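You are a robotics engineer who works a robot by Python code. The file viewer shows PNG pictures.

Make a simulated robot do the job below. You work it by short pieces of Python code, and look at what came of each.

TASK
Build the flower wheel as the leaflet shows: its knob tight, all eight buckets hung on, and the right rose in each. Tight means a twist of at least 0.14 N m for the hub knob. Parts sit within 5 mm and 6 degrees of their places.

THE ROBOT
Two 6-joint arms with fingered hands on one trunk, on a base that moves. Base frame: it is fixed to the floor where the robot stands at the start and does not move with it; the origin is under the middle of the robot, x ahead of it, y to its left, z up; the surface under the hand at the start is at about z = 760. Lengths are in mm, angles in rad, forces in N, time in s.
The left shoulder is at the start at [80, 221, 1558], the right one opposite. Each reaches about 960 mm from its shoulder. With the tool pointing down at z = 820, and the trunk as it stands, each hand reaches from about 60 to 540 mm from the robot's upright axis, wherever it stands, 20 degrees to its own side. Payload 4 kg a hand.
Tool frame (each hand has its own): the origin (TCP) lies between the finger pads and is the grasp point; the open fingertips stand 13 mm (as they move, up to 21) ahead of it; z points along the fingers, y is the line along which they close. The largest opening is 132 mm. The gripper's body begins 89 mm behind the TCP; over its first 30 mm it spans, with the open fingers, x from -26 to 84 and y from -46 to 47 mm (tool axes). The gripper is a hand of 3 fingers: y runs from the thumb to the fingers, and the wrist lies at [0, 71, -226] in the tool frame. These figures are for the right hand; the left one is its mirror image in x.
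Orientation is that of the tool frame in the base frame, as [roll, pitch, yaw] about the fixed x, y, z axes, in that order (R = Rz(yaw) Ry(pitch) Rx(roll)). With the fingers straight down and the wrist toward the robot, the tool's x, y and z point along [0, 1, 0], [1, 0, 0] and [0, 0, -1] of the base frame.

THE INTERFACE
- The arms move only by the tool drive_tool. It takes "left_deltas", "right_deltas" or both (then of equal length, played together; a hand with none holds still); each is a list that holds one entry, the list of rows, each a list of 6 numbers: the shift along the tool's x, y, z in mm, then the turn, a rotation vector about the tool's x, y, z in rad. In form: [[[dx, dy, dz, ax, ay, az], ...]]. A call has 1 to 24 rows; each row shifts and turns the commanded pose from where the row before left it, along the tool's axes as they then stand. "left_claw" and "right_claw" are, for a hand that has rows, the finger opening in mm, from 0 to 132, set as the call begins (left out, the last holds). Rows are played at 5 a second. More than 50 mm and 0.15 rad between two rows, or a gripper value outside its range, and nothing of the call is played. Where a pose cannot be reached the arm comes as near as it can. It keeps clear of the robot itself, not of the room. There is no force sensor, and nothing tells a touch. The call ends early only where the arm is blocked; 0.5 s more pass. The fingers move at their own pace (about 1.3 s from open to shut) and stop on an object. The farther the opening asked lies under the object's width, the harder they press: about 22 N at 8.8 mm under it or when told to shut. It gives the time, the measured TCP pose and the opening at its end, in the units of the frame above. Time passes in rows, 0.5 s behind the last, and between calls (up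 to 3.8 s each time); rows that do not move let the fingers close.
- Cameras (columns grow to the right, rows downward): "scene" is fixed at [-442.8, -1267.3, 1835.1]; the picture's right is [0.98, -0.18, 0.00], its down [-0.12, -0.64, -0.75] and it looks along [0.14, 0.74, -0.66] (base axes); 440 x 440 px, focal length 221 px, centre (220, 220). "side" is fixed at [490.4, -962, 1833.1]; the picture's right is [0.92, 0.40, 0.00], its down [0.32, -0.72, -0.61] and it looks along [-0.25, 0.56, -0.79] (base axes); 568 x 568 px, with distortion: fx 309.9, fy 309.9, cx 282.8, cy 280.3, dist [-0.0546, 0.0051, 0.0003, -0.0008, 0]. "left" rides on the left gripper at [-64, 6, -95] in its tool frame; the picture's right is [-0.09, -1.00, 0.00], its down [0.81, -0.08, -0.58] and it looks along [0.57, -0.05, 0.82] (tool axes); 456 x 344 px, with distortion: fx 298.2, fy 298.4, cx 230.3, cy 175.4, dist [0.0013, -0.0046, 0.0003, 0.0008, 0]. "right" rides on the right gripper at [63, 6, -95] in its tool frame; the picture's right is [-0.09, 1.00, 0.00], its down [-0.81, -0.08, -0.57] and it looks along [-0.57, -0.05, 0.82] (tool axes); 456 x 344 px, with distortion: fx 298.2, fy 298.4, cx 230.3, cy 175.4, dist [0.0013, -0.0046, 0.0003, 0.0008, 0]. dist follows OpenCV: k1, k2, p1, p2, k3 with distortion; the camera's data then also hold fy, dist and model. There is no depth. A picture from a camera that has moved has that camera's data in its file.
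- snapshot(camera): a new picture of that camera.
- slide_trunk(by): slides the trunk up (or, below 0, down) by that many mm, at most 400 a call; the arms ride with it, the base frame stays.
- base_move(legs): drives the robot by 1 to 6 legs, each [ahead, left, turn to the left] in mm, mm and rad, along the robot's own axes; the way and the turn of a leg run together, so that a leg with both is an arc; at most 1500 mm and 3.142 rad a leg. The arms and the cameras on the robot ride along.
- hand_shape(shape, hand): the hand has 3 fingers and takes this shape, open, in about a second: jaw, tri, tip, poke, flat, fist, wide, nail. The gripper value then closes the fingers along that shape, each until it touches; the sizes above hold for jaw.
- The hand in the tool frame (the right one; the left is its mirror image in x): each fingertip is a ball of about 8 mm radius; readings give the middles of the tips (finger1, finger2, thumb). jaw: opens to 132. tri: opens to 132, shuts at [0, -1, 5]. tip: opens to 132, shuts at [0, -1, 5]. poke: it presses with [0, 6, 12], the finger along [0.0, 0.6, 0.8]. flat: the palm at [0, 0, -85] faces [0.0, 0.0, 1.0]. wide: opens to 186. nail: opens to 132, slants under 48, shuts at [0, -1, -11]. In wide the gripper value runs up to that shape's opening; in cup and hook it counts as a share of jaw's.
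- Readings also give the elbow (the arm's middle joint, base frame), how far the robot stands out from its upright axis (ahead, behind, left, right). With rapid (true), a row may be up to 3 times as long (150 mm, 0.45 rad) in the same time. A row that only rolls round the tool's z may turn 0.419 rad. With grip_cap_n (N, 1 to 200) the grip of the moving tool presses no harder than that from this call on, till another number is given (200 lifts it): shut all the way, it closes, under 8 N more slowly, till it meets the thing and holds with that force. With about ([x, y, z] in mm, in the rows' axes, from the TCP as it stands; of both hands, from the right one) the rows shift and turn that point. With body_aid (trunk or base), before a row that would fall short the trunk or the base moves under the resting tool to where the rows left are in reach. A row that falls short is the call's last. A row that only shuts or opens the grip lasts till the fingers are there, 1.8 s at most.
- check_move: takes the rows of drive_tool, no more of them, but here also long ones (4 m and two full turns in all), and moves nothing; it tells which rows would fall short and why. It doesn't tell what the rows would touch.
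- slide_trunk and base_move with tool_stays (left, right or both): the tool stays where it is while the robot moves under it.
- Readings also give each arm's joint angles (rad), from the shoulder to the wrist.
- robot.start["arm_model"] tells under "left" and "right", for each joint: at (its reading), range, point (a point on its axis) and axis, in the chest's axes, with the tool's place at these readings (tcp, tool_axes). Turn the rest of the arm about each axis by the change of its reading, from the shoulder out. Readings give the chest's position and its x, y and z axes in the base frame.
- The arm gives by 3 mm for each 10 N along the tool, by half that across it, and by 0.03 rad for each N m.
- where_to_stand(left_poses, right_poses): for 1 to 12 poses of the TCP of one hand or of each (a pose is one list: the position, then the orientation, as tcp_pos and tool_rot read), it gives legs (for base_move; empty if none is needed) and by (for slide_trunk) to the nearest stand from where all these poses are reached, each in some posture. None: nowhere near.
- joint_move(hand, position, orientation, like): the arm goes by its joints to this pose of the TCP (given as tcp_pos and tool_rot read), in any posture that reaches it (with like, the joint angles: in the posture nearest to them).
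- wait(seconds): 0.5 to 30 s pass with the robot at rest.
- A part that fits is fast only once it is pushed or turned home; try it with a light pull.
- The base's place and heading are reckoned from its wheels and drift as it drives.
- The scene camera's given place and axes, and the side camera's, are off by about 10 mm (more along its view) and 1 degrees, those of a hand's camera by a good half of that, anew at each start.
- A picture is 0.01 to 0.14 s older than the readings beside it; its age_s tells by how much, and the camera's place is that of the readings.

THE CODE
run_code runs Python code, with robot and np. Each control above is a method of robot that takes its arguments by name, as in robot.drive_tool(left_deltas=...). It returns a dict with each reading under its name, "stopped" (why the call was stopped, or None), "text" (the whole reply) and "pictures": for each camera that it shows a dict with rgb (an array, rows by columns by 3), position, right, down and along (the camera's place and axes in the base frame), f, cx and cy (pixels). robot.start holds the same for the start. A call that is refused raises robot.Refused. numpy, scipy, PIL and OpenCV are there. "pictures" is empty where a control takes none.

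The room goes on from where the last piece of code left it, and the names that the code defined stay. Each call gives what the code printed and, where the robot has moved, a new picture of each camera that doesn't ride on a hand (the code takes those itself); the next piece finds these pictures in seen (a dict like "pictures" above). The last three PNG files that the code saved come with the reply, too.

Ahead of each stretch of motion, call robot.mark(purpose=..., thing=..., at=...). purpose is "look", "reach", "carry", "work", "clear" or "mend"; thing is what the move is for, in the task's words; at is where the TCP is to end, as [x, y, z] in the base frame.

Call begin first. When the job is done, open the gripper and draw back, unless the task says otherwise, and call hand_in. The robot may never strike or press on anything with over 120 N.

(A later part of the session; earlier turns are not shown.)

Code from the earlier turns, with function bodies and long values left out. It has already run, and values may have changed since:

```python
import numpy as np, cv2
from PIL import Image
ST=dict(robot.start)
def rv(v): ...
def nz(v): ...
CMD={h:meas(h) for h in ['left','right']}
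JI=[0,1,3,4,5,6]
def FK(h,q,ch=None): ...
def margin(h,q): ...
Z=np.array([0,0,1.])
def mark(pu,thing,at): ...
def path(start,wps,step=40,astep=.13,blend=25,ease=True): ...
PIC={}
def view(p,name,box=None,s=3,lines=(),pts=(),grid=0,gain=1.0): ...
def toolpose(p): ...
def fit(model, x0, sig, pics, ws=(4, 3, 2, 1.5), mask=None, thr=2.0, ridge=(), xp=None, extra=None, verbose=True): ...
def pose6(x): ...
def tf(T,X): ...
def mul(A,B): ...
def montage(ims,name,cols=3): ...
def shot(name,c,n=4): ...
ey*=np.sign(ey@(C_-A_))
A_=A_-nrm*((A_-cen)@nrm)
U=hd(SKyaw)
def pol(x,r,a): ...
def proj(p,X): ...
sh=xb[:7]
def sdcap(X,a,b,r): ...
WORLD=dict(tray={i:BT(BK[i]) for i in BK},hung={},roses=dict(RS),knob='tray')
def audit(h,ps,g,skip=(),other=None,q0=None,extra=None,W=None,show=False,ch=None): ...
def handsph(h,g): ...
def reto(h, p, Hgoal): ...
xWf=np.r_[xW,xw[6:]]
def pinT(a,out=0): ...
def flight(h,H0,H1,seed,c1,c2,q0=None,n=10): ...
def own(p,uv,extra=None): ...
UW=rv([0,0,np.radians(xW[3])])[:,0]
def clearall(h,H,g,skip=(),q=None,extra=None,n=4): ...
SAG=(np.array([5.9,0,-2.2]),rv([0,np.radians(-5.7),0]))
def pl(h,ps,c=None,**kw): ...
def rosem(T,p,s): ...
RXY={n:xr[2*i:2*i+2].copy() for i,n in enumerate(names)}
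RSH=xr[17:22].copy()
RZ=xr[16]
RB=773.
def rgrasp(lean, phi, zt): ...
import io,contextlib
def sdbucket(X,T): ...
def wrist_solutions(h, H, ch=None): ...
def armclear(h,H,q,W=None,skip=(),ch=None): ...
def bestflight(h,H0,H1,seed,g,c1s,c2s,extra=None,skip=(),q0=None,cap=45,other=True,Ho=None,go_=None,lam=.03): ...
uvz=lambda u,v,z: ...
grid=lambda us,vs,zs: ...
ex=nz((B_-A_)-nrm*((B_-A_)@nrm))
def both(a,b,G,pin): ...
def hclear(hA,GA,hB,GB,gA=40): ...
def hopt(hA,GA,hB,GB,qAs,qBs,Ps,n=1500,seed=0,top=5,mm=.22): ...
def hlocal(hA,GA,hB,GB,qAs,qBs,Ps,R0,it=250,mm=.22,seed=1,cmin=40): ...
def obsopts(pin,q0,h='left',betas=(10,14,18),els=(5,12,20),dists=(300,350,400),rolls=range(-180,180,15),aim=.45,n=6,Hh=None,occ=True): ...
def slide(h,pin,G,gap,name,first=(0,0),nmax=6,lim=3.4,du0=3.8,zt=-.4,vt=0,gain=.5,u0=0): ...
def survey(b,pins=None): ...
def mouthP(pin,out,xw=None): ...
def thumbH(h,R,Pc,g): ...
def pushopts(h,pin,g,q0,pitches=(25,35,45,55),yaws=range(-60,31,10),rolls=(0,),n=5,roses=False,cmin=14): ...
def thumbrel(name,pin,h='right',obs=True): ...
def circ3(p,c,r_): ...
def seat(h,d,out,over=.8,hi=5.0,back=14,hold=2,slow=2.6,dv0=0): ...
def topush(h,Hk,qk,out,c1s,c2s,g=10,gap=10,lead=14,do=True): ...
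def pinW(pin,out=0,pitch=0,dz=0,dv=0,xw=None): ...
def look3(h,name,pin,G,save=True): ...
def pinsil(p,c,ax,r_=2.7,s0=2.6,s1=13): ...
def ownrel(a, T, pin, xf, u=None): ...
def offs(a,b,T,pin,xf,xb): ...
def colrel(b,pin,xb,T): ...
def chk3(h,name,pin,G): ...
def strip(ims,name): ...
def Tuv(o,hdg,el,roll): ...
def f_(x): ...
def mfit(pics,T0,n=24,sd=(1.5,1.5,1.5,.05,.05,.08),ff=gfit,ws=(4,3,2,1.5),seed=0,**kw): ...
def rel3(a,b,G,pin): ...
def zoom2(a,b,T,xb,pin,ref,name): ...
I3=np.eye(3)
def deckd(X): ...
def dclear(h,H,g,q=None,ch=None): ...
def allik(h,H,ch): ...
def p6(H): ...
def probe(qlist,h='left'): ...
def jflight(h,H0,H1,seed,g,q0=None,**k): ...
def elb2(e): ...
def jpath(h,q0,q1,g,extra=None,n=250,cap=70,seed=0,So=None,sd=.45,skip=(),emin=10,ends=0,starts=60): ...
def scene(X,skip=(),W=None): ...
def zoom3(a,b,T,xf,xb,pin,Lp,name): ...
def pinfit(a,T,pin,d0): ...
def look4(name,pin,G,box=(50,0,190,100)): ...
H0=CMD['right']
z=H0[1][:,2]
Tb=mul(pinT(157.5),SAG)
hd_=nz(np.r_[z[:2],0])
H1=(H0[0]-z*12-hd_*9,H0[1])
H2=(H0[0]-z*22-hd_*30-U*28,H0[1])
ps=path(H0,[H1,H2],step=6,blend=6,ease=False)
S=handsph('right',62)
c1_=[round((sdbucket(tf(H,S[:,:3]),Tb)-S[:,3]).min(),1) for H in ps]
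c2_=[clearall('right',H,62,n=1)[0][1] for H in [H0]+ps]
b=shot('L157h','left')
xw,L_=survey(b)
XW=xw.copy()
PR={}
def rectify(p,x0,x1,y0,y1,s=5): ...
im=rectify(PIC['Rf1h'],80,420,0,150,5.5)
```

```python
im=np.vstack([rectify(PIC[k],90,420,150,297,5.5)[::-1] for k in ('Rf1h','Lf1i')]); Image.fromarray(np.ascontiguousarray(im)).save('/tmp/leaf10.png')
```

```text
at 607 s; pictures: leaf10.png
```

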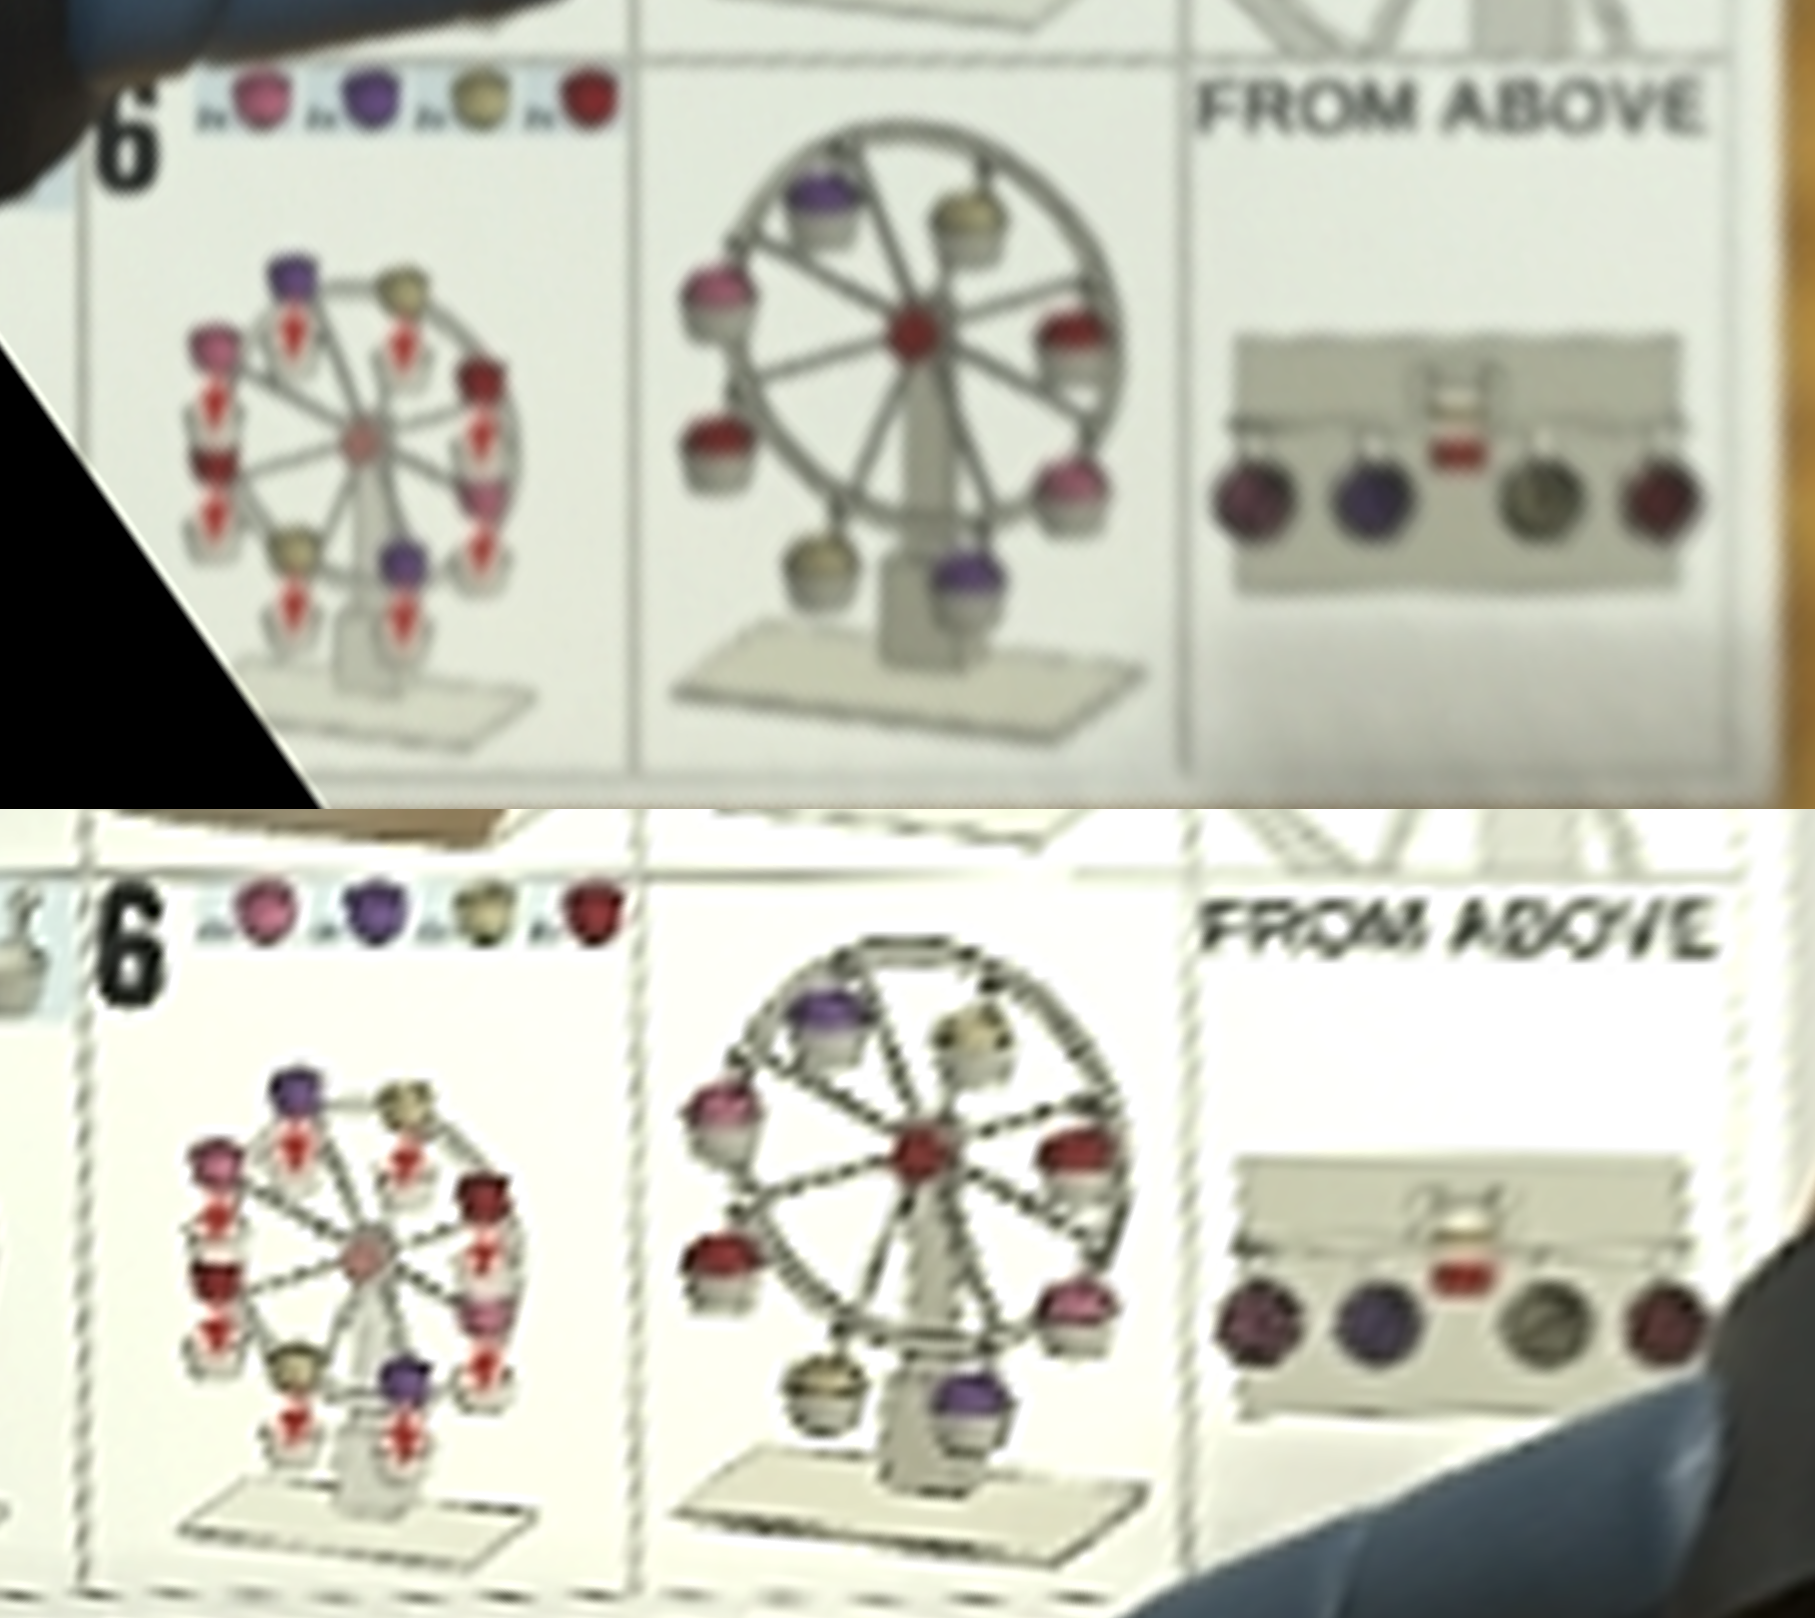

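```python
L=[]
for k,p in PIC.items():
    if p['cam'] not in ('left','right'): continue
    for n_,c in WORLD['roses'].items():
        d=(c-p['position'])@p['along']
        if d<60: continue
        uv=proj(p,c[None])[0]; r=298*24/d
        if r<uv[0]<456-r and r<uv[1]<344-r: L.append((d,k,n_,uv,np.degrees(np.arcsin((p['position']-c)[2]/np.linalg.norm(p['position']-c)))))
L.sort(key=lambda o:o[0]); seen_=set(); ims=[]
for d,k,n_,uv,el in L:
    if k in seen_: continue
    seen_.add(k); print(k,n_,round(d),round(el)); r=298*70/d
    ims.append(view(PIC[k],None,(uv[0]-r,uv[1]-r,uv[0]+r,uv[1]+r),s=300/r,gain=1.25))
    if len(ims)==6: break
montage(ims,'/tmp/roses0.png',3)
```

```text
Rb8 pink1 136 62
Lb4 cream1 155 58
R1 red2 282 70
Rpk cream2 313 49
L4 red1 445 34
Rf1h purple1 467 47
at 607 s; pictures: roses0.png
```

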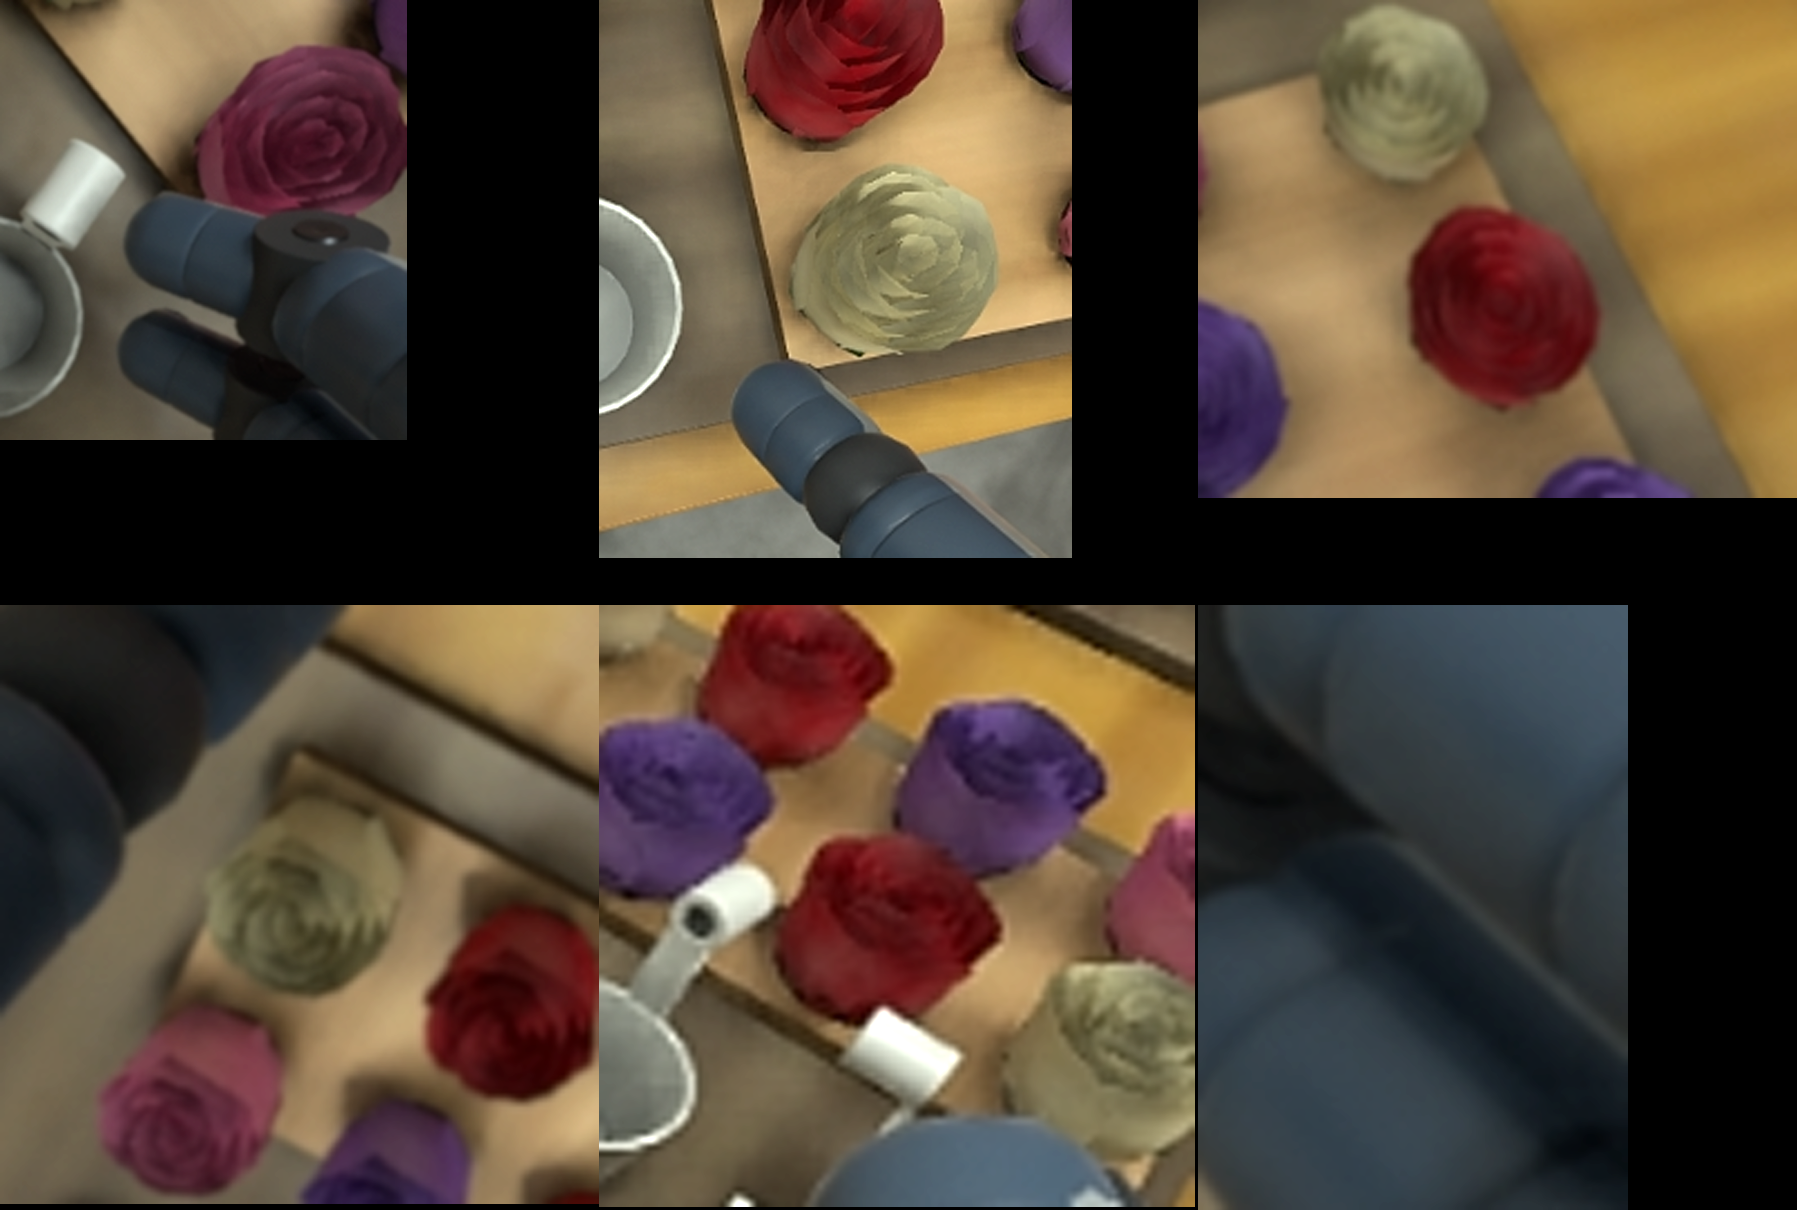

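```python
RS=np.array([[0,0,11,11],[0,0,19,16],[0,0,26,16]]+[[14.5*np.cos(t),14.5*np.sin(t),z,r] for t in np.arange(8)*np.pi/4 for z,r in ((35,6.7),(26,5.3))],float)
def rsph(Gr): return np.c_[tf(Gr,RS[:,:3]),RS[:,3]]
def cupT(pin,out=2.5,sag=-6.3):
    Tw=pose6(XW[:6]); P0=tf(Tw,pol(-3,129.9,pin)); R=pinT(pin)[1]@rv([0,np.radians(sag),0]); return P0-Tw[1][:,0]*out+Z*.6-R@np.array([sh[5],0,sh[3]]),R
for pin in list(WORLD['hung']): WORLD['hung'][pin]=cupT(pin)
WORLD['in']=[]
if '_scene3' not in globals(): _scene3=scene
def scene(X,skip=(),W=None):
    o=_scene3(X,skip,W)
    for p_ in WORLD['in']:
        if 'r%g'%p_ not in skip: T_=WORLD['hung'][p_]; o['r%g'%p_]=sdcap(X,tf(T_,(0,0,25)),tf(T_,(0,0,26)),22.5)
    return o
ZT=31.
def rway(pin,lean,zt=ZT):
    Tc=WORLD['hung'][pin]; h=39-(zt-12*np.sin(np.radians(lean)))
    return [(tf(Tc,c),Tc[1]) for c in ((-75,0,43),(-45,0,38),(-22,0,35),(-8,0,30),(-2.5,0,22),(-1.5,0,h))]
def placeclear(pin,lean,phi,zt=ZT,roll=0):
    Gb=rgrasp(lean,phi,zt); Hs_=[mul(T_,Gb) for T_ in rway(pin,lean,zt)]; Hf=Hs_[-1]
    ex_=[Hf,(Hf[0]-Hf[1][:,2]*8-UW*8,Hf[1]),(Hf[0]-Hf[1][:,2]*12-UW*25,Hf[1]),(Hf[0]-Hf[1][:,2]*15-UW*50,Hf[1])]; best=(99,'')
    for g,L in ((38,Hs_),(52,ex_)):
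        S=handsph('right',g); X=np.vstack([tf(H,S[:,:3]) for H in L]); r=np.tile(S[:,3],len(L)); tip=np.tile(S[:,2]>-5,len(L))
        for k,v in scene(X).items():
            d=v-r
            if k=='h%g'%pin: d=np.where(tip,d+12,d)
            if d.min()<best[0]: best=(d.min(),k)
    return best,Hf
PL={}
for pin in (112.5,67.5,22.5,157.5,337.5,202.5,292.5,247.5):
    L=[]
    for lean in (15,22,29,36,43,50):
        for ph in range(-40,41,10):
            (c,k),H=placeclear(pin,lean,ph)
            if c<3: continue
            for q in wrist_solutions('right',H):
                if q[5]<-.35 and margin('right',q)>.15 and elb2(FK('right',q)[2][3])>10:
                    ac=armclear('right',H,q)[0]
                    if ac>25: L.append((min(c,16)-.06*abs(lean-28)-1.5*abs(q[6]-2.0),lean,ph,round(c,1),k,round(ac),q))
    L.sort(key=lambda o:-o[0]); PL[pin]=L; print(pin)
    for o_ in L[:4]: print('   ',o_[1:6],o_[6][JI].round(2))
```

```text
112.5
    (29, 10, np.float64(14.1), 'h112.5', 168) [-0.56  0.48  1.82  0.23 -1.45  2.07]
    (29, 20, np.float64(14.1), 'h112.5', 159) [-0.51  0.49  1.82  0.39 -1.52  1.91]
    (29, 0, np.float64(14.2), 'h112.5', 177) [-0.61  0.49  1.8   0.07 -1.4   2.24]
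    (22, 20, np.float64(14.1), 'h112.5', 158) [-0.5   0.56  1.75  0.43 -1.61  1.98]
67.5
    (29, 10, np.float64(14.1), 'h67.5', 184) [-0.4   0.34  2.06  0.35 -1.57  1.99]
    (29, 0, np.float64(14.2), 'h67.5', 185) [-0.46  0.34  2.06  0.19 -1.51  2.15]
    (29, 20, np.float64(14.1), 'h67.5', 181) [-0.35  0.35  2.05  0.5  -1.65  1.85]
    (22, 10, np.float64(14.2), 'h67.5', 179) [-0.38  0.41  2.    0.41 -1.67  2.06]
22.5
    (29, 20, np.float64(14.1), 'h22.5', 165) [-0.2   0.16  2.08  0.6  -1.57  1.67]
    (22, 20, np.float64(14.1), 'h22.5', 161) [-0.19  0.23  2.02  0.61 -1.68  1.75]
    (36, 20, np.float64(14.0), 'h22.5', 170) [-0.21  0.08  2.12  0.59 -1.45  1.58]
    (43, 20, np.float64(13.9), 'h22.5', 175) [-0.21  0.    2.15  0.59 -1.31  1.47]
157.5
    (50, -20, np.float64(14.0), 'h112.5', 147) [-0.86  0.56  1.29 -0.77 -0.95  2.84]
    (43, -20, np.float64(12.3), 'h112.5', 142) [-0.83  0.57  1.33 -0.62 -1.    2.79]
    (36, -20, np.float64(10.5), 'h112.5', 136) [-0.79  0.59  1.35 -0.48 -1.06  2.76]
    (29, -20, np.float64(8.3), 'h112.5', 131) [-0.75  0.61  1.36 -0.34 -1.11  2.74]
337.5
    (36, -10, np.float64(14.2), 'h337.5', 114) [-0.42 -0.01  1.91  0.04 -0.91  2.16]
    (36, 0, np.float64(14.1), 'h337.5', 113) [-0.35 -0.03  1.93  0.28 -0.96  1.87]
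    (36, -20, np.float64(14.2), 'h337.5', 109) [-0.48  0.02  1.87 -0.2  -0.91  2.45]
    (36, 10, np.float64(14.0), 'h337.5', 112) [-0.28 -0.03  1.93  0.48 -1.07  1.62]
202.5
    (36, 10, np.float64(14.0), 'h202.5', 61) [-0.67  0.41  1.35  0.13 -0.82  2.02]
    (36, 0, np.float64(14.1), 'h202.5', 73) [-0.72  0.44  1.3  -0.11 -0.78  2.32]
    (43, 10, np.float64(14.0), 'h202.5', 78) [-0.7   0.37  1.37  0.04 -0.7   2.02]
    (36, -10, np.float64(14.2), 'h202.5', 85) [-0.76  0.49  1.22 -0.36 -0.78  2.63]
292.5
    (43, -20, np.float64(12.3), 'h337.5', 113) [-0.64  0.13  1.48 -0.6  -0.66  2.81]
    (36, -20, np.float64(10.5), 'h337.5', 95) [-0.6   0.14  1.52 -0.39 -0.72  2.69]
    (29, -20, np.float64(8.3), 'h337.5', 76) [-0.55  0.16  1.54 -0.2  -0.79  2.6 ]
    (22, -30, np.float64(8.7), 'h22.5', 54) [-0.54  0.22  1.5  -0.24 -0.88  2.81]
247.5
    (29, 20, np.float64(13.8), 'wheel', 27) [-0.51  0.3   1.37  0.49 -0.93  1.63]
    (36, 20, np.float64(13.9), 'wheel', 51) [-0.53  0.24  1.4   0.48 -0.81  1.56]
    (43, 20, np.float64(13.9), 'h247.5', 67) [-0.55  0.2   1.41  0.49 -0.68  1.47]
    (50, 10, np.float64(13.6), 'h247.5', 107) [-0.64  0.18  1.36  0.11 -0.43  1.85]
at 607 s; pictures: none, as the robot has not moved
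```

```python
RZ0=767.
PLAN={112.5:('purple1',29,0),67.5:('cream1',29,0),22.5:('red1',31,20),157.5:('pink1',39,-22),202.5:('red2',36,0),337.5:('pink2',36,-5),247.5:('cream2',38,18),292.5:('purple2',38,-22)}
def pickopts(pin,zt=ZT,verbose=True):
    nm,lean,ph=PLAN[pin]; Hf=placeclear(pin,lean,ph)[1]; qf=[q for q in wrist_solutions('right',Hf) if q[5]<0][0]; Tr=(np.r_[RXY[nm],RZ0],I3); L=[]; q0=np.array(ST['right_joint angles'])
    for hdg in range(-110,-9,10):
        H=mul(Tr,rgrasp(lean,hdg,zt)); c=min(clearall('right',(H[0]-H[1][:,2]*d,H[1]),56,skip=(nm,'tray','table','under'),n=1)[0][1] for d in (0,15,30))
        for q in wrist_solutions('right',H):
            if q[5]<-.35 and margin('right',q)>.2 and elb2(FK('right',q)[2][3])>15: L.append((np.linalg.norm(q-qf)+np.linalg.norm(q-q0)-.15*min(c,9),hdg,c,q,H))
    L.sort(key=lambda o:o[0])
    if verbose:
        for o_ in L[:3]: print(nm,round(o_[0],2),o_[1:3],o_[3][JI].round(2),'->',qf[JI].round(2))
    return L[0][1],L[0][3],L[0][4],qf
hdg,qg,Hg,qf=pickopts(112.5); Ha=(Hg[0]-Hg[1][:,2]*60,Hg[1])
c1,c2=bestflight('right',CMD['right'],Ha,qg,58,grid((-70,-130),(0,-50),(0,)),grid((0,-40),(40,100),(50,100)),other=True,cap=60)
psR=path(CMD['right'],flight('right',CMD['right'],Ha,qg,c1,c2),step=46,astep=.14); Q=audit('right',psR,58,show=True); print(min(elb2(FK('right',q)[2][3]) for q in Q))
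```

```text
purple1 4.64 (-40, 4.3) [ 1.06 -0.    1.61  0.83 -1.47  1.  ] -> [-0.61  0.49  1.8   0.07 -1.4   2.24]
purple1 4.66 (-30, 5.7) [ 1.09  0.05  1.55  0.84 -1.62  0.85] -> [-0.61  0.49  1.8   0.07 -1.4   2.24]
purple1 4.97 (-20, 5.0) [ 1.11  0.11  1.48  0.83 -1.76  0.71] -> [-0.61  0.49  1.8   0.07 -1.4   2.24]
[(array([-130.,  -50.,    0.]), array([  0., 100., 100.]), np.float64(54.0), 822, np.float64(0.14)), (array([-130.,  -50.,    0.]), array([-0., 40., 50.]), np.float64(53.8), 817, np.float64(0.15))]
0 [ 588.  189. 1021.] [-0.8   0.6   1.44 -0.25 -1.27  2.86] 36 h157.5 100 151
1 [ 559.  167. 1019.] [-0.8   0.46  1.65 -0.16 -1.3   2.72] 49 h157.5 132 128
2 [ 534.  131. 1015.] [-0.77  0.33  1.83 -0.09 -1.32  2.6 ] 67 h157.5 176 112
3 [ 515.   91. 1010.] [-0.73  0.21  1.98 -0.02 -1.34  2.49] 79 h112.5 221 101
4 [ 500.   50. 1005.] [-0.68  0.11  2.1   0.04 -1.36  2.4 ] 78 h67.5 264 94
5 [486.   9. 999.] [-0.61  0.01  2.19  0.09 -1.38  2.31] 74 h22.5 307 89
6 [474. -33. 993.] [-0.53 -0.07  2.27  0.14 -1.39  2.22] 79 h22.5 349 85
7 [463. -75. 987.] [-0.44 -0.15  2.32  0.19 -1.41  2.14] 87 h22.5 390 79
8 [ 453. -118.  981.] [-0.33 -0.21  2.37  0.24 -1.42  2.07] 93 h22.5 431 71
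9 [ 444. -160.  971.] [-0.21 -0.26  2.39  0.28 -1.43  1.99] 107 h22.5 471 60
10 [ 434. -202.  961.] [-0.08 -0.3   2.4   0.33 -1.45  1.92] 129 h22.5 508 47
11 [ 427. -245.  957.] [ 0.07 -0.32  2.4   0.38 -1.46  1.84] 154 h22.5 545 33
12 [ 423. -288.  952.] [ 0.23 -0.32  2.38  0.42 -1.48  1.76] 166 tray 582 23
13 [ 413. -330.  940.] [ 0.37 -0.32  2.35  0.47 -1.49  1.68] 154 tray 621 15
14 [ 403. -371.  927.] [ 0.52 -0.31  2.3   0.52 -1.51  1.6 ] 142 tray 662 12
15 [ 397. -413.  916.] [ 0.66 -0.27  2.23  0.58 -1.52  1.51] 131 tray 703 21
16 [ 391. -454.  903.] [ 0.8  -0.23  2.15  0.64 -1.54  1.41] 94 red1 719 36
17 [ 384. -495.  887.] [ 0.92 -0.17  2.05  0.7  -1.56  1.3 ] 58 red1 718 57
18 [ 376. -532.  865.] [ 1.04 -0.11  1.91  0.79 -1.59  1.16] 27 red1 723 81
19 [ 373. -546.  854.] [ 1.09 -0.08  1.84  0.83 -1.6   1.09] 19 red1 728 92
right n 20 ikerr 0.000 margin 0.14 step 0.21 clear 19 red1 @19 hands 100 elbow 12 q [ 1.09 -0.08  1.84  0.83 -1.6   1.09]
17.098474034745465
at 607 s; pictures: none, as the robot has not moved
```

```python
import inspect
s1=shot('r0_side','side'); s2=shot('r0_scene','scene')
pts=[np.r_[v,RZ0+42] for v in RXY.values()]
uv=proj(s1,np.array(pts)); print(uv.round())
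view(s1,'r0a.png',box=(uv[:,0].min()-50,uv[:,1].min()-50,uv[:,0].max()+50,uv[:,1].max()+50),s=5,pts=pts)
uv=proj(s2,np.array(pts)); print(uv.round())
view(s2,'r0b.png',box=(uv[:,0].min()-30,uv[:,1].min()-30,uv[:,0].max()+30,uv[:,1].max()+30),s=8,pts=pts)
view(s1,'r0c.png',s=2)
print(Ha,Hg,hdg,qg,len(psR))
```

```text
[[314. 380.]
 [301. 369.]
 [289. 359.]
 [277. 350.]
 [300. 397.]
 [287. 386.]
 [275. 375.]
 [262. 364.]]
[[347. 258.]
 [338. 257.]
 [328. 257.]
 [318. 256.]
 [352. 269.]
 [341. 268.]
 [331. 267.]
 [321. 266.]]
(array([ 373.072, -546.132,  854.413]), array([[ 0.67 , -0.643,  0.371],
       [-0.562, -0.766, -0.312],
       [ 0.485, -0.   , -0.875]])) (array([ 395.355, -564.83 ,  801.936]), array([[ 0.67 , -0.643,  0.371],
       [-0.562, -0.766, -0.312],
       [ 0.485, -0.   , -0.875]])) -40 [ 1.057 -0.005  0.     1.61   0.828 -1.473  0.998] 20
at 607 s; pictures: r0a.png, r0b.png, r0c.png
```

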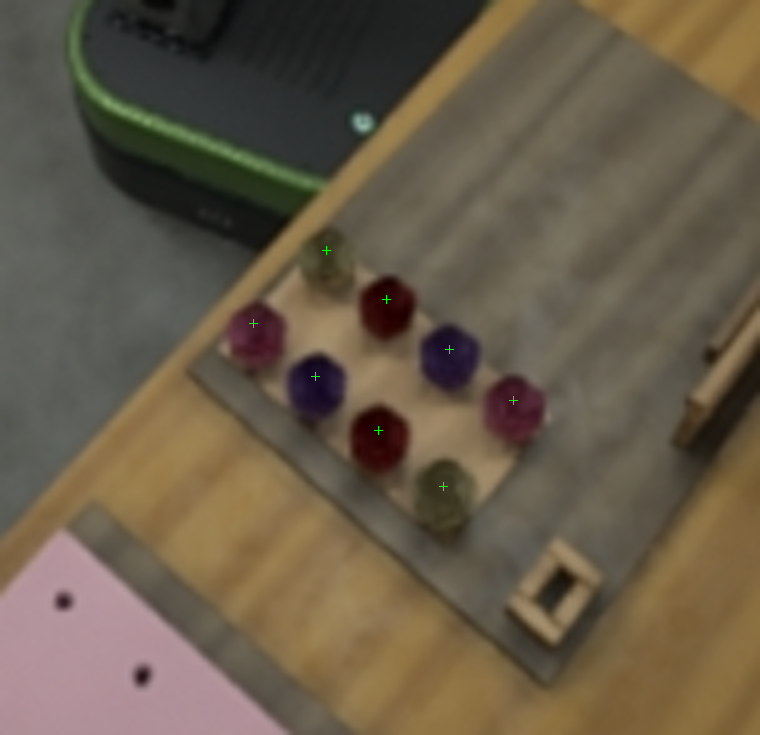

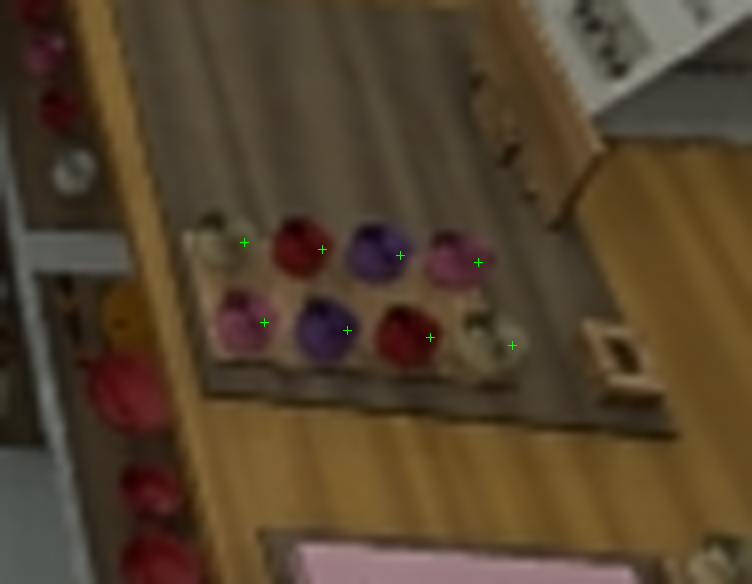

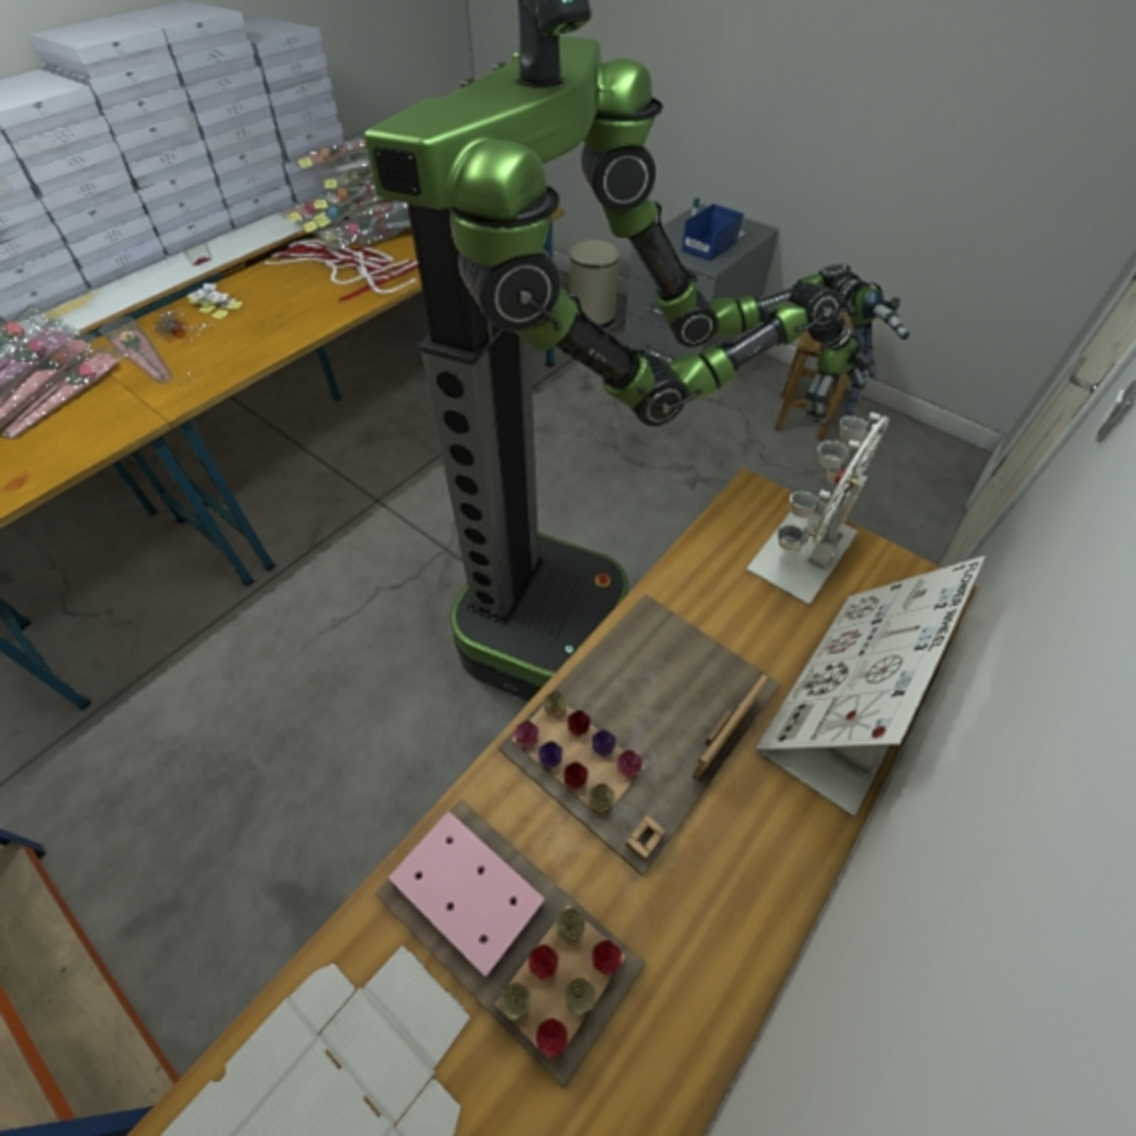

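```python
Q=audit('right',psR,58)
mark('reach','rose',Hg[0]); pl('right',psR,58)
a=shot('ro1_a','right')
view(a,'ro1_a.png',s=3,pts=[np.r_[v,RZ0+42] for v in RXY.values()])
```

```text
right n 20 ikerr 0.000 margin 0.14 step 0.21 clear 19 red1 @19 hands 100 elbow 12 q [ 1.09 -0.08  1.84  0.83 -1.6   1.09]
right t 611.8 pos [ 371.2 -546.5  855.2] err [-1.872 -0.368  0.787] rot err [ 0.     0.001 -0.005] gap 57.4 q [ 1.093 -0.087  0.     1.859  0.829 -1.606  1.1  ]
ro1_a cam-tool minus cmd [-2.4 -2.3  0.8] [ 1.6  1.4 -6.1]
at 612 s; pictures: scene, side, ro1_a.png
```

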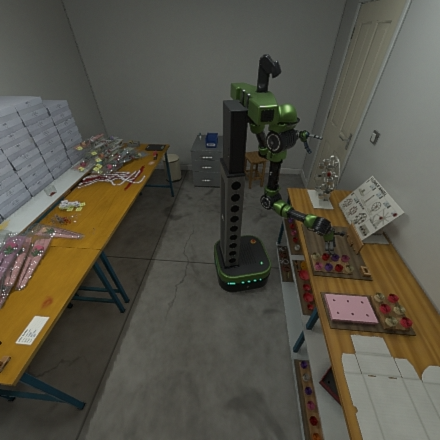

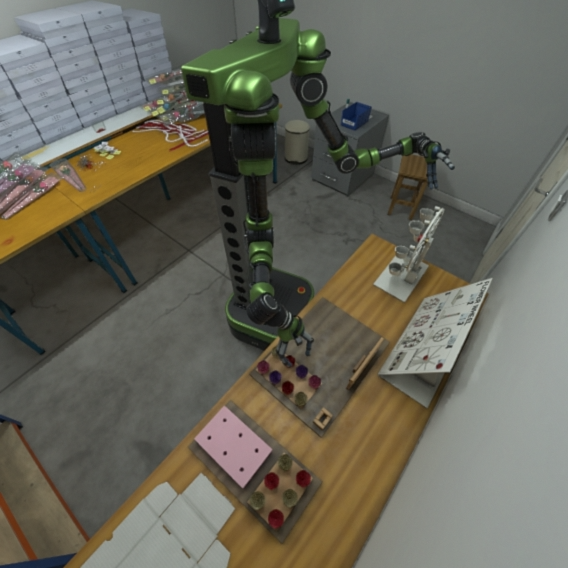

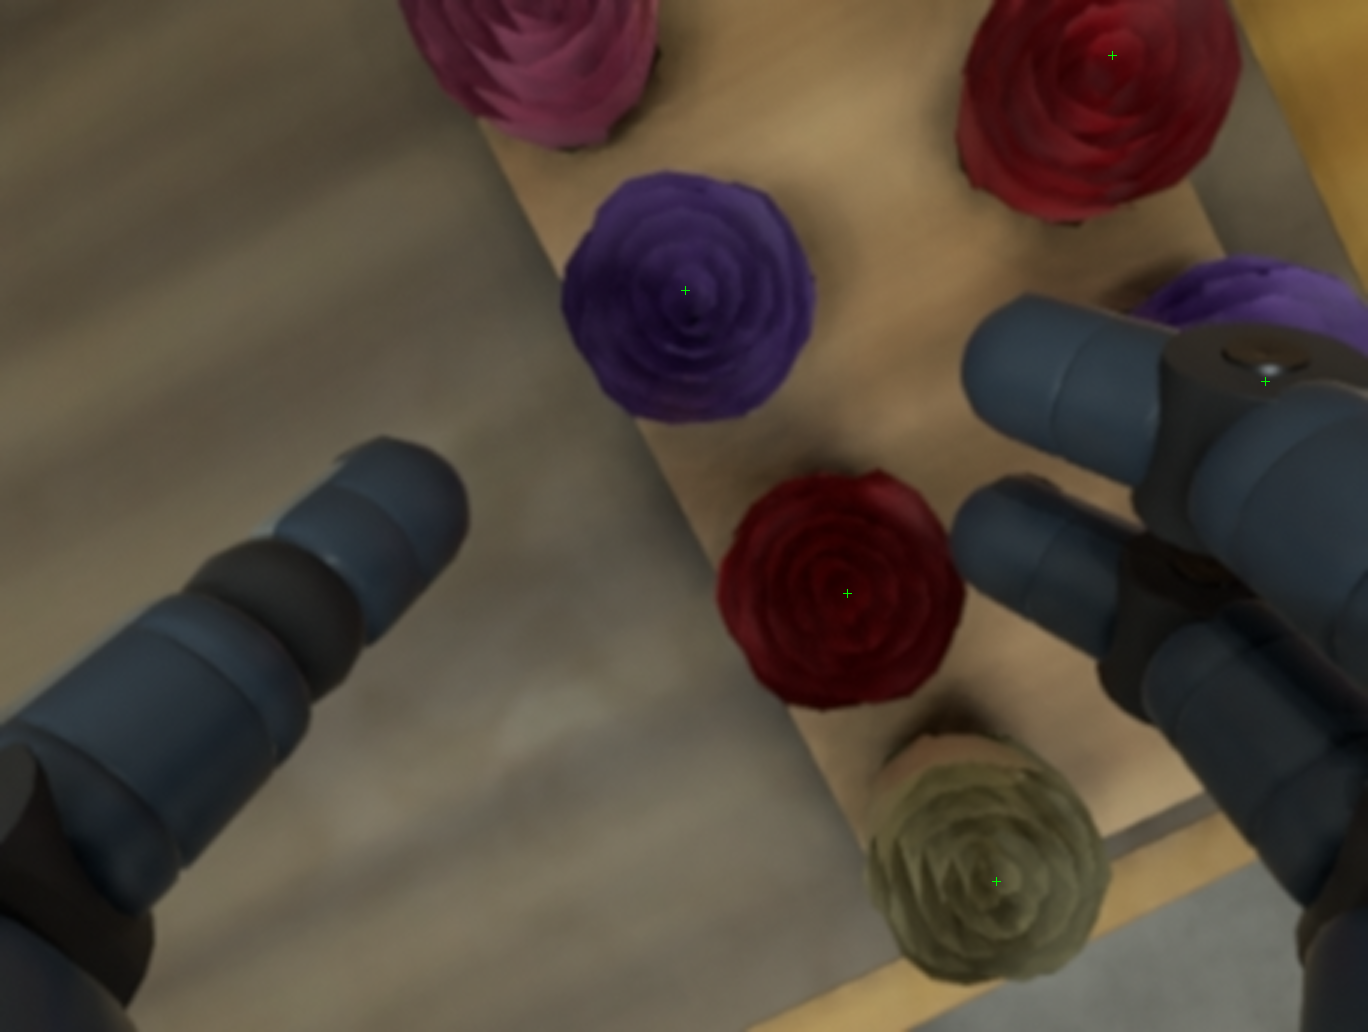

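```python
L=[]
for nm,v in RXY.items():
    L+=rosem((np.r_[v,RZ],I3),a,RSH)
view(a,'ro1_b.png',s=3,lines=L)
```

```text
at 612 s; pictures: ro1_b.png
```

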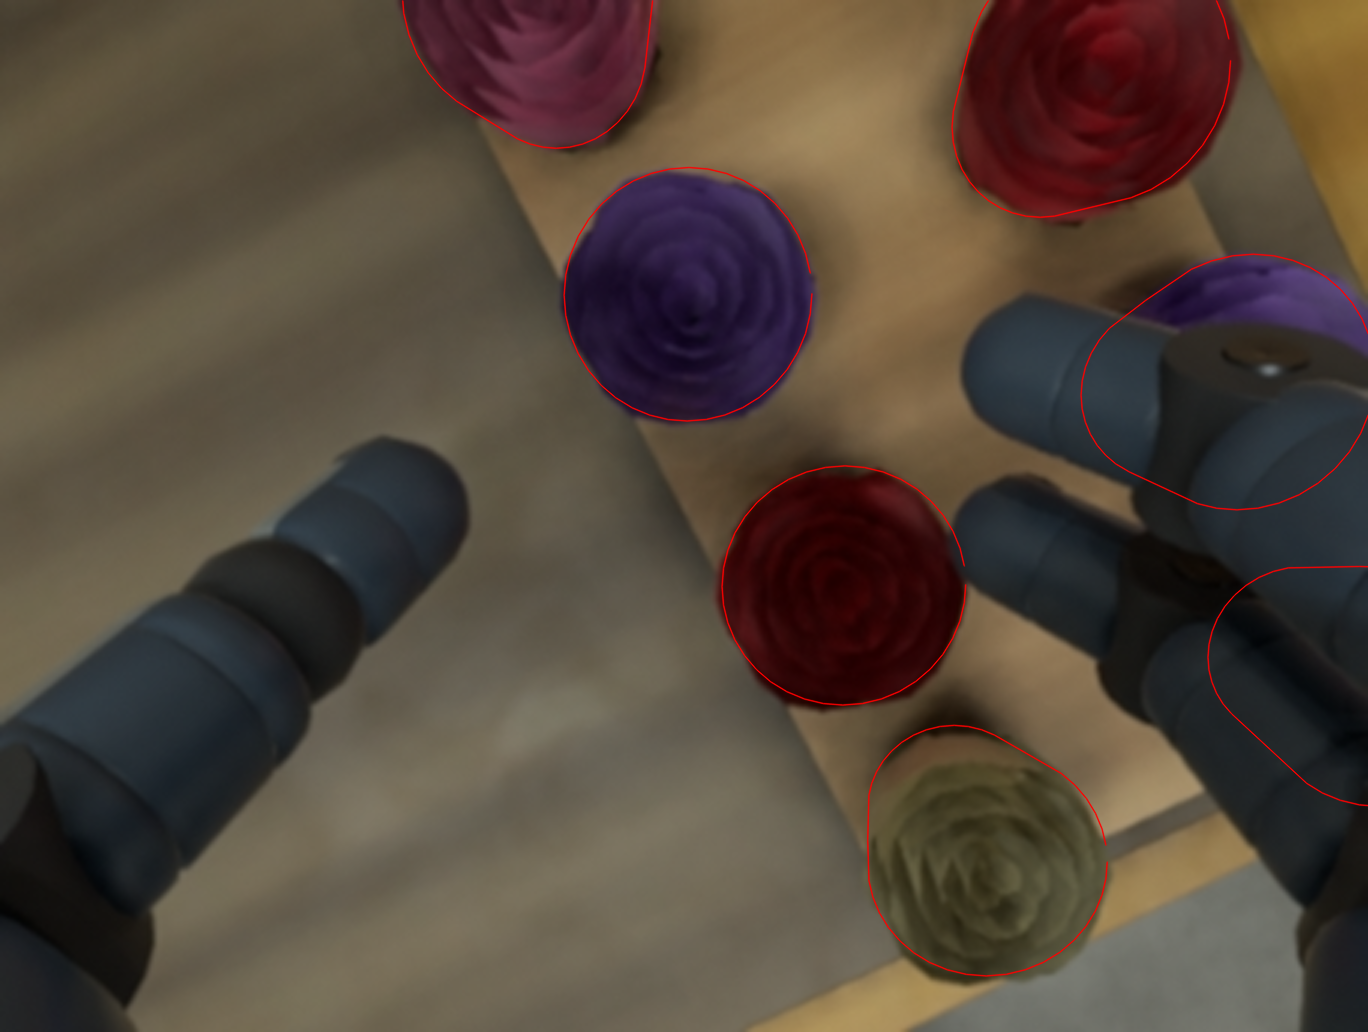

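```python
def rosefit(p,nm):
    x=fit(lambda x,p:rosem((np.r_[x[:2],RZ],I3),p,RSH+np.array([x[2],x[2],0,x[2],0])),[*RXY[nm],0],[3,3,1],[p],ws=(5,4,3,2),mask=lambda p,uv:own(p,uv),verbose=False)
    print(nm,'shift',(x[:2]-RXY[nm]).round(1),'dr %.1f'%x[2],fit.sd.round(2),int((fit.data[0][2]>0).sum())); return x[:2]
xy=rosefit(a,'purple1'); rosefit(a,'red1'); rosefit(a,'cream1')
Tr=(np.r_[xy,RZ0],I3); Hg=mul(Tr,rgrasp(29,-40,ZT))
print(clearall('right',Hg,58,skip=('purple1',)))
Hc=reto('right',a,Hg); ps=path(CMD['right'],[Hc],step=22)
audit('right',ps,58,skip=('purple1',))
pl('right',ps,58)
a2=shot('ro1_c','right'); print(toolpose(a2)[0]-Hg[0])
view(a2,'ro1_c.png',s=3,lines=rosem((np.r_[xy,RZ],I3),a2,RSH))
```

```text
purple1 shift [-0.5  0.3] dr 0.1 [0.11 0.11 0.08] 40
red1 shift [-0.4  0.9] dr 0.1 [0.13 0.14 0.09] 35
cream1 shift [-1.6  1.2] dr 0.1 [0.13 0.13 0.09] 37
[('red1', 5.9, [-12.0, 46.0, -17.0]), ('red2', 6.6, [12.0, 37.0, 4.0]), ('purple2', 12.7, [-12.0, 46.0, -17.0]), ('tray', 15.7, [-12.0, 37.0, 4.0])]
right n 4 ikerr 0.000 margin 0.43 step 0.08 clear 4 red1 @1 hands 730 elbow 96 q [ 1.05 -0.01  1.61  0.83 -1.47  1.  ]
right t 613.1 pos [ 392.8 -561.8  801.7] err [-4.512  0.397  0.594] rot err [ 0.004  0.003 -0.005] gap 57.4 q [ 1.059 -0.021  0.     1.637  0.827 -1.484  1.002]
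ro1_c cam-tool minus cmd [-4.1 -1.4  0.2] [ 4.9  5.2 -2.7]
[-1.712  0.917 -0.666]
at 613 s; pictures: scene, side, ro1_c.png
```

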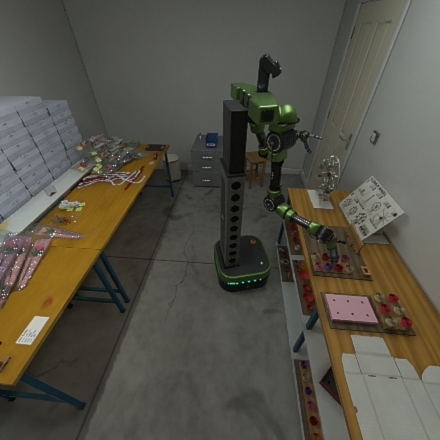

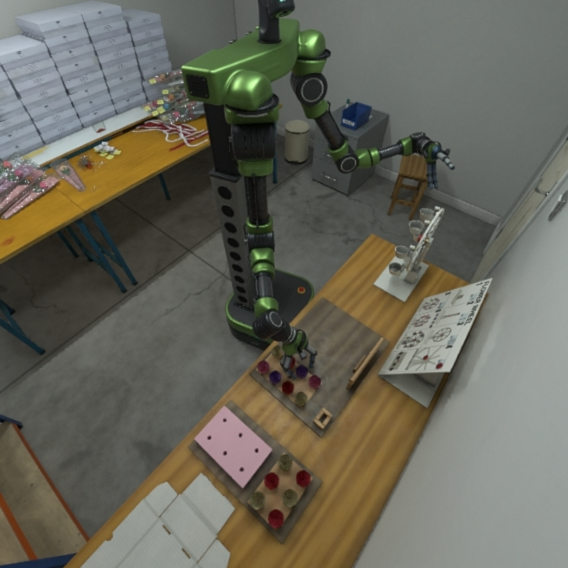

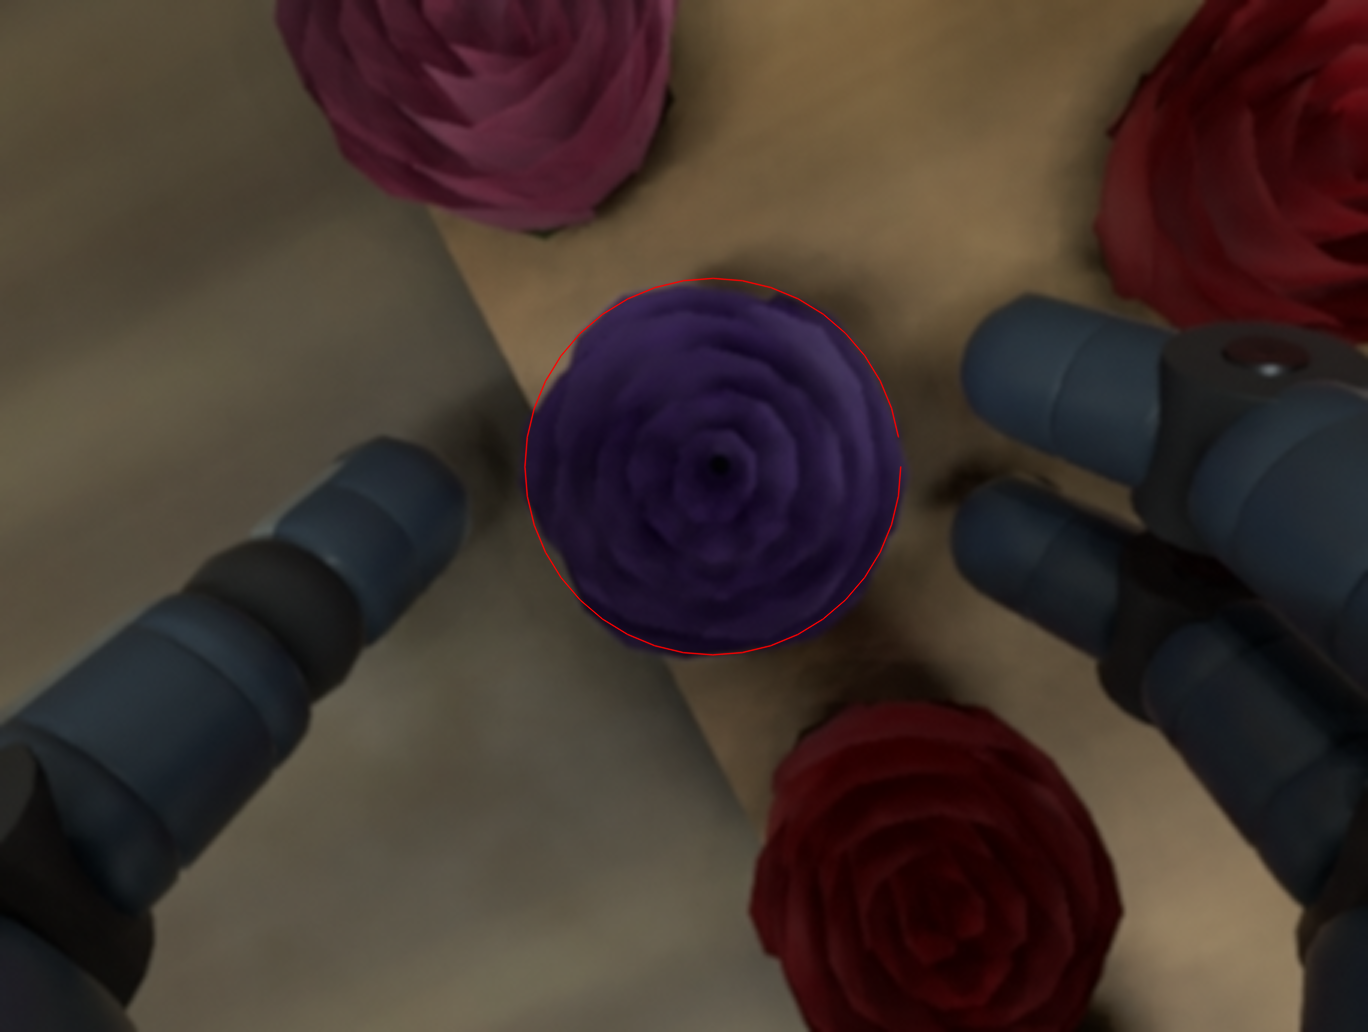

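```python
Hc=(CMD['right'][0]+(Hg[0]-toolpose(a2)[0]),CMD['right'][1])
r=pl('right',[Hc]*5,0,grip_cap_n=5)
print(r['text'])
a3=shot('ro1_d','right'); print(toolpose(a3)[0]-Hg[0])
view(a3,'ro1_d.png',s=3,lines=rosem((np.r_[xy,RZ],I3),a3,RSH))
```

```text
right t 614.4 pos [ 395.4 -562.5  802.1] err [-3.624  0.615  0.328] rot err [ 0.003  0.002 -0.005] gap 36.7 q [ 1.056 -0.017  0.     1.634  0.827 -1.48   1.005]
clock: 614.4
left_tcp_pos: [662.8, 331.8, 1098.2]
left_tool_rot: [-1.993, 0.064, -2.521]
left_finger_gap: 131.1
left_shape: jaw
left_fingertips: [[-12.5, 72.6, 5.2], [11.7, 74.1, 6.2], [-0.1, -75.1, 4.3]]
left_joint angles: [0.597, 0.442, 0.0, 1.389, 1.838, -1.496, 1.752]
left_elbow: [240.0, 327.8, 1075.1]
right_tcp_pos: [395.4, -562.5, 802.1]
right_tool_rot: [-3.141, -0.505, -0.697]
right_finger_gap: 36.7
right_shape: jaw
right_fingertips: [[11.9, 27.3, 6.0], [-11.5, 27.6, 4.8], [0.1, -25.9, 3.8]]
right_joint angles: [1.056, -0.017, 0.0, 1.634, 0.827, -1.48, 1.005]
right_elbow: [95.8, -245.7, 1023.6]
right joints allow a turn about the tool's z of: [1.571, -4.189]
trunk travel left (down, up): [-653.0, 187.0]
robot x, y, heading: [4.9, -1.1, -0.002]
stands out: [692.0, 290.0, 579.0, 612.0]
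chest position: [2.8, 0.8, 1398.8]
chest axes: [[1.0, 0.0, -0.002], [0.0, 1.0, -0.0001], [0.002, 0.0001, 1.0]]
ro1_d cam-tool minus cmd [-2.7 -0.4 -0.9] [ 3.   1.6 -4.6]
[ 1.414  1.009 -1.1  ]
at 614 s; pictures: scene, side, ro1_d.png
```

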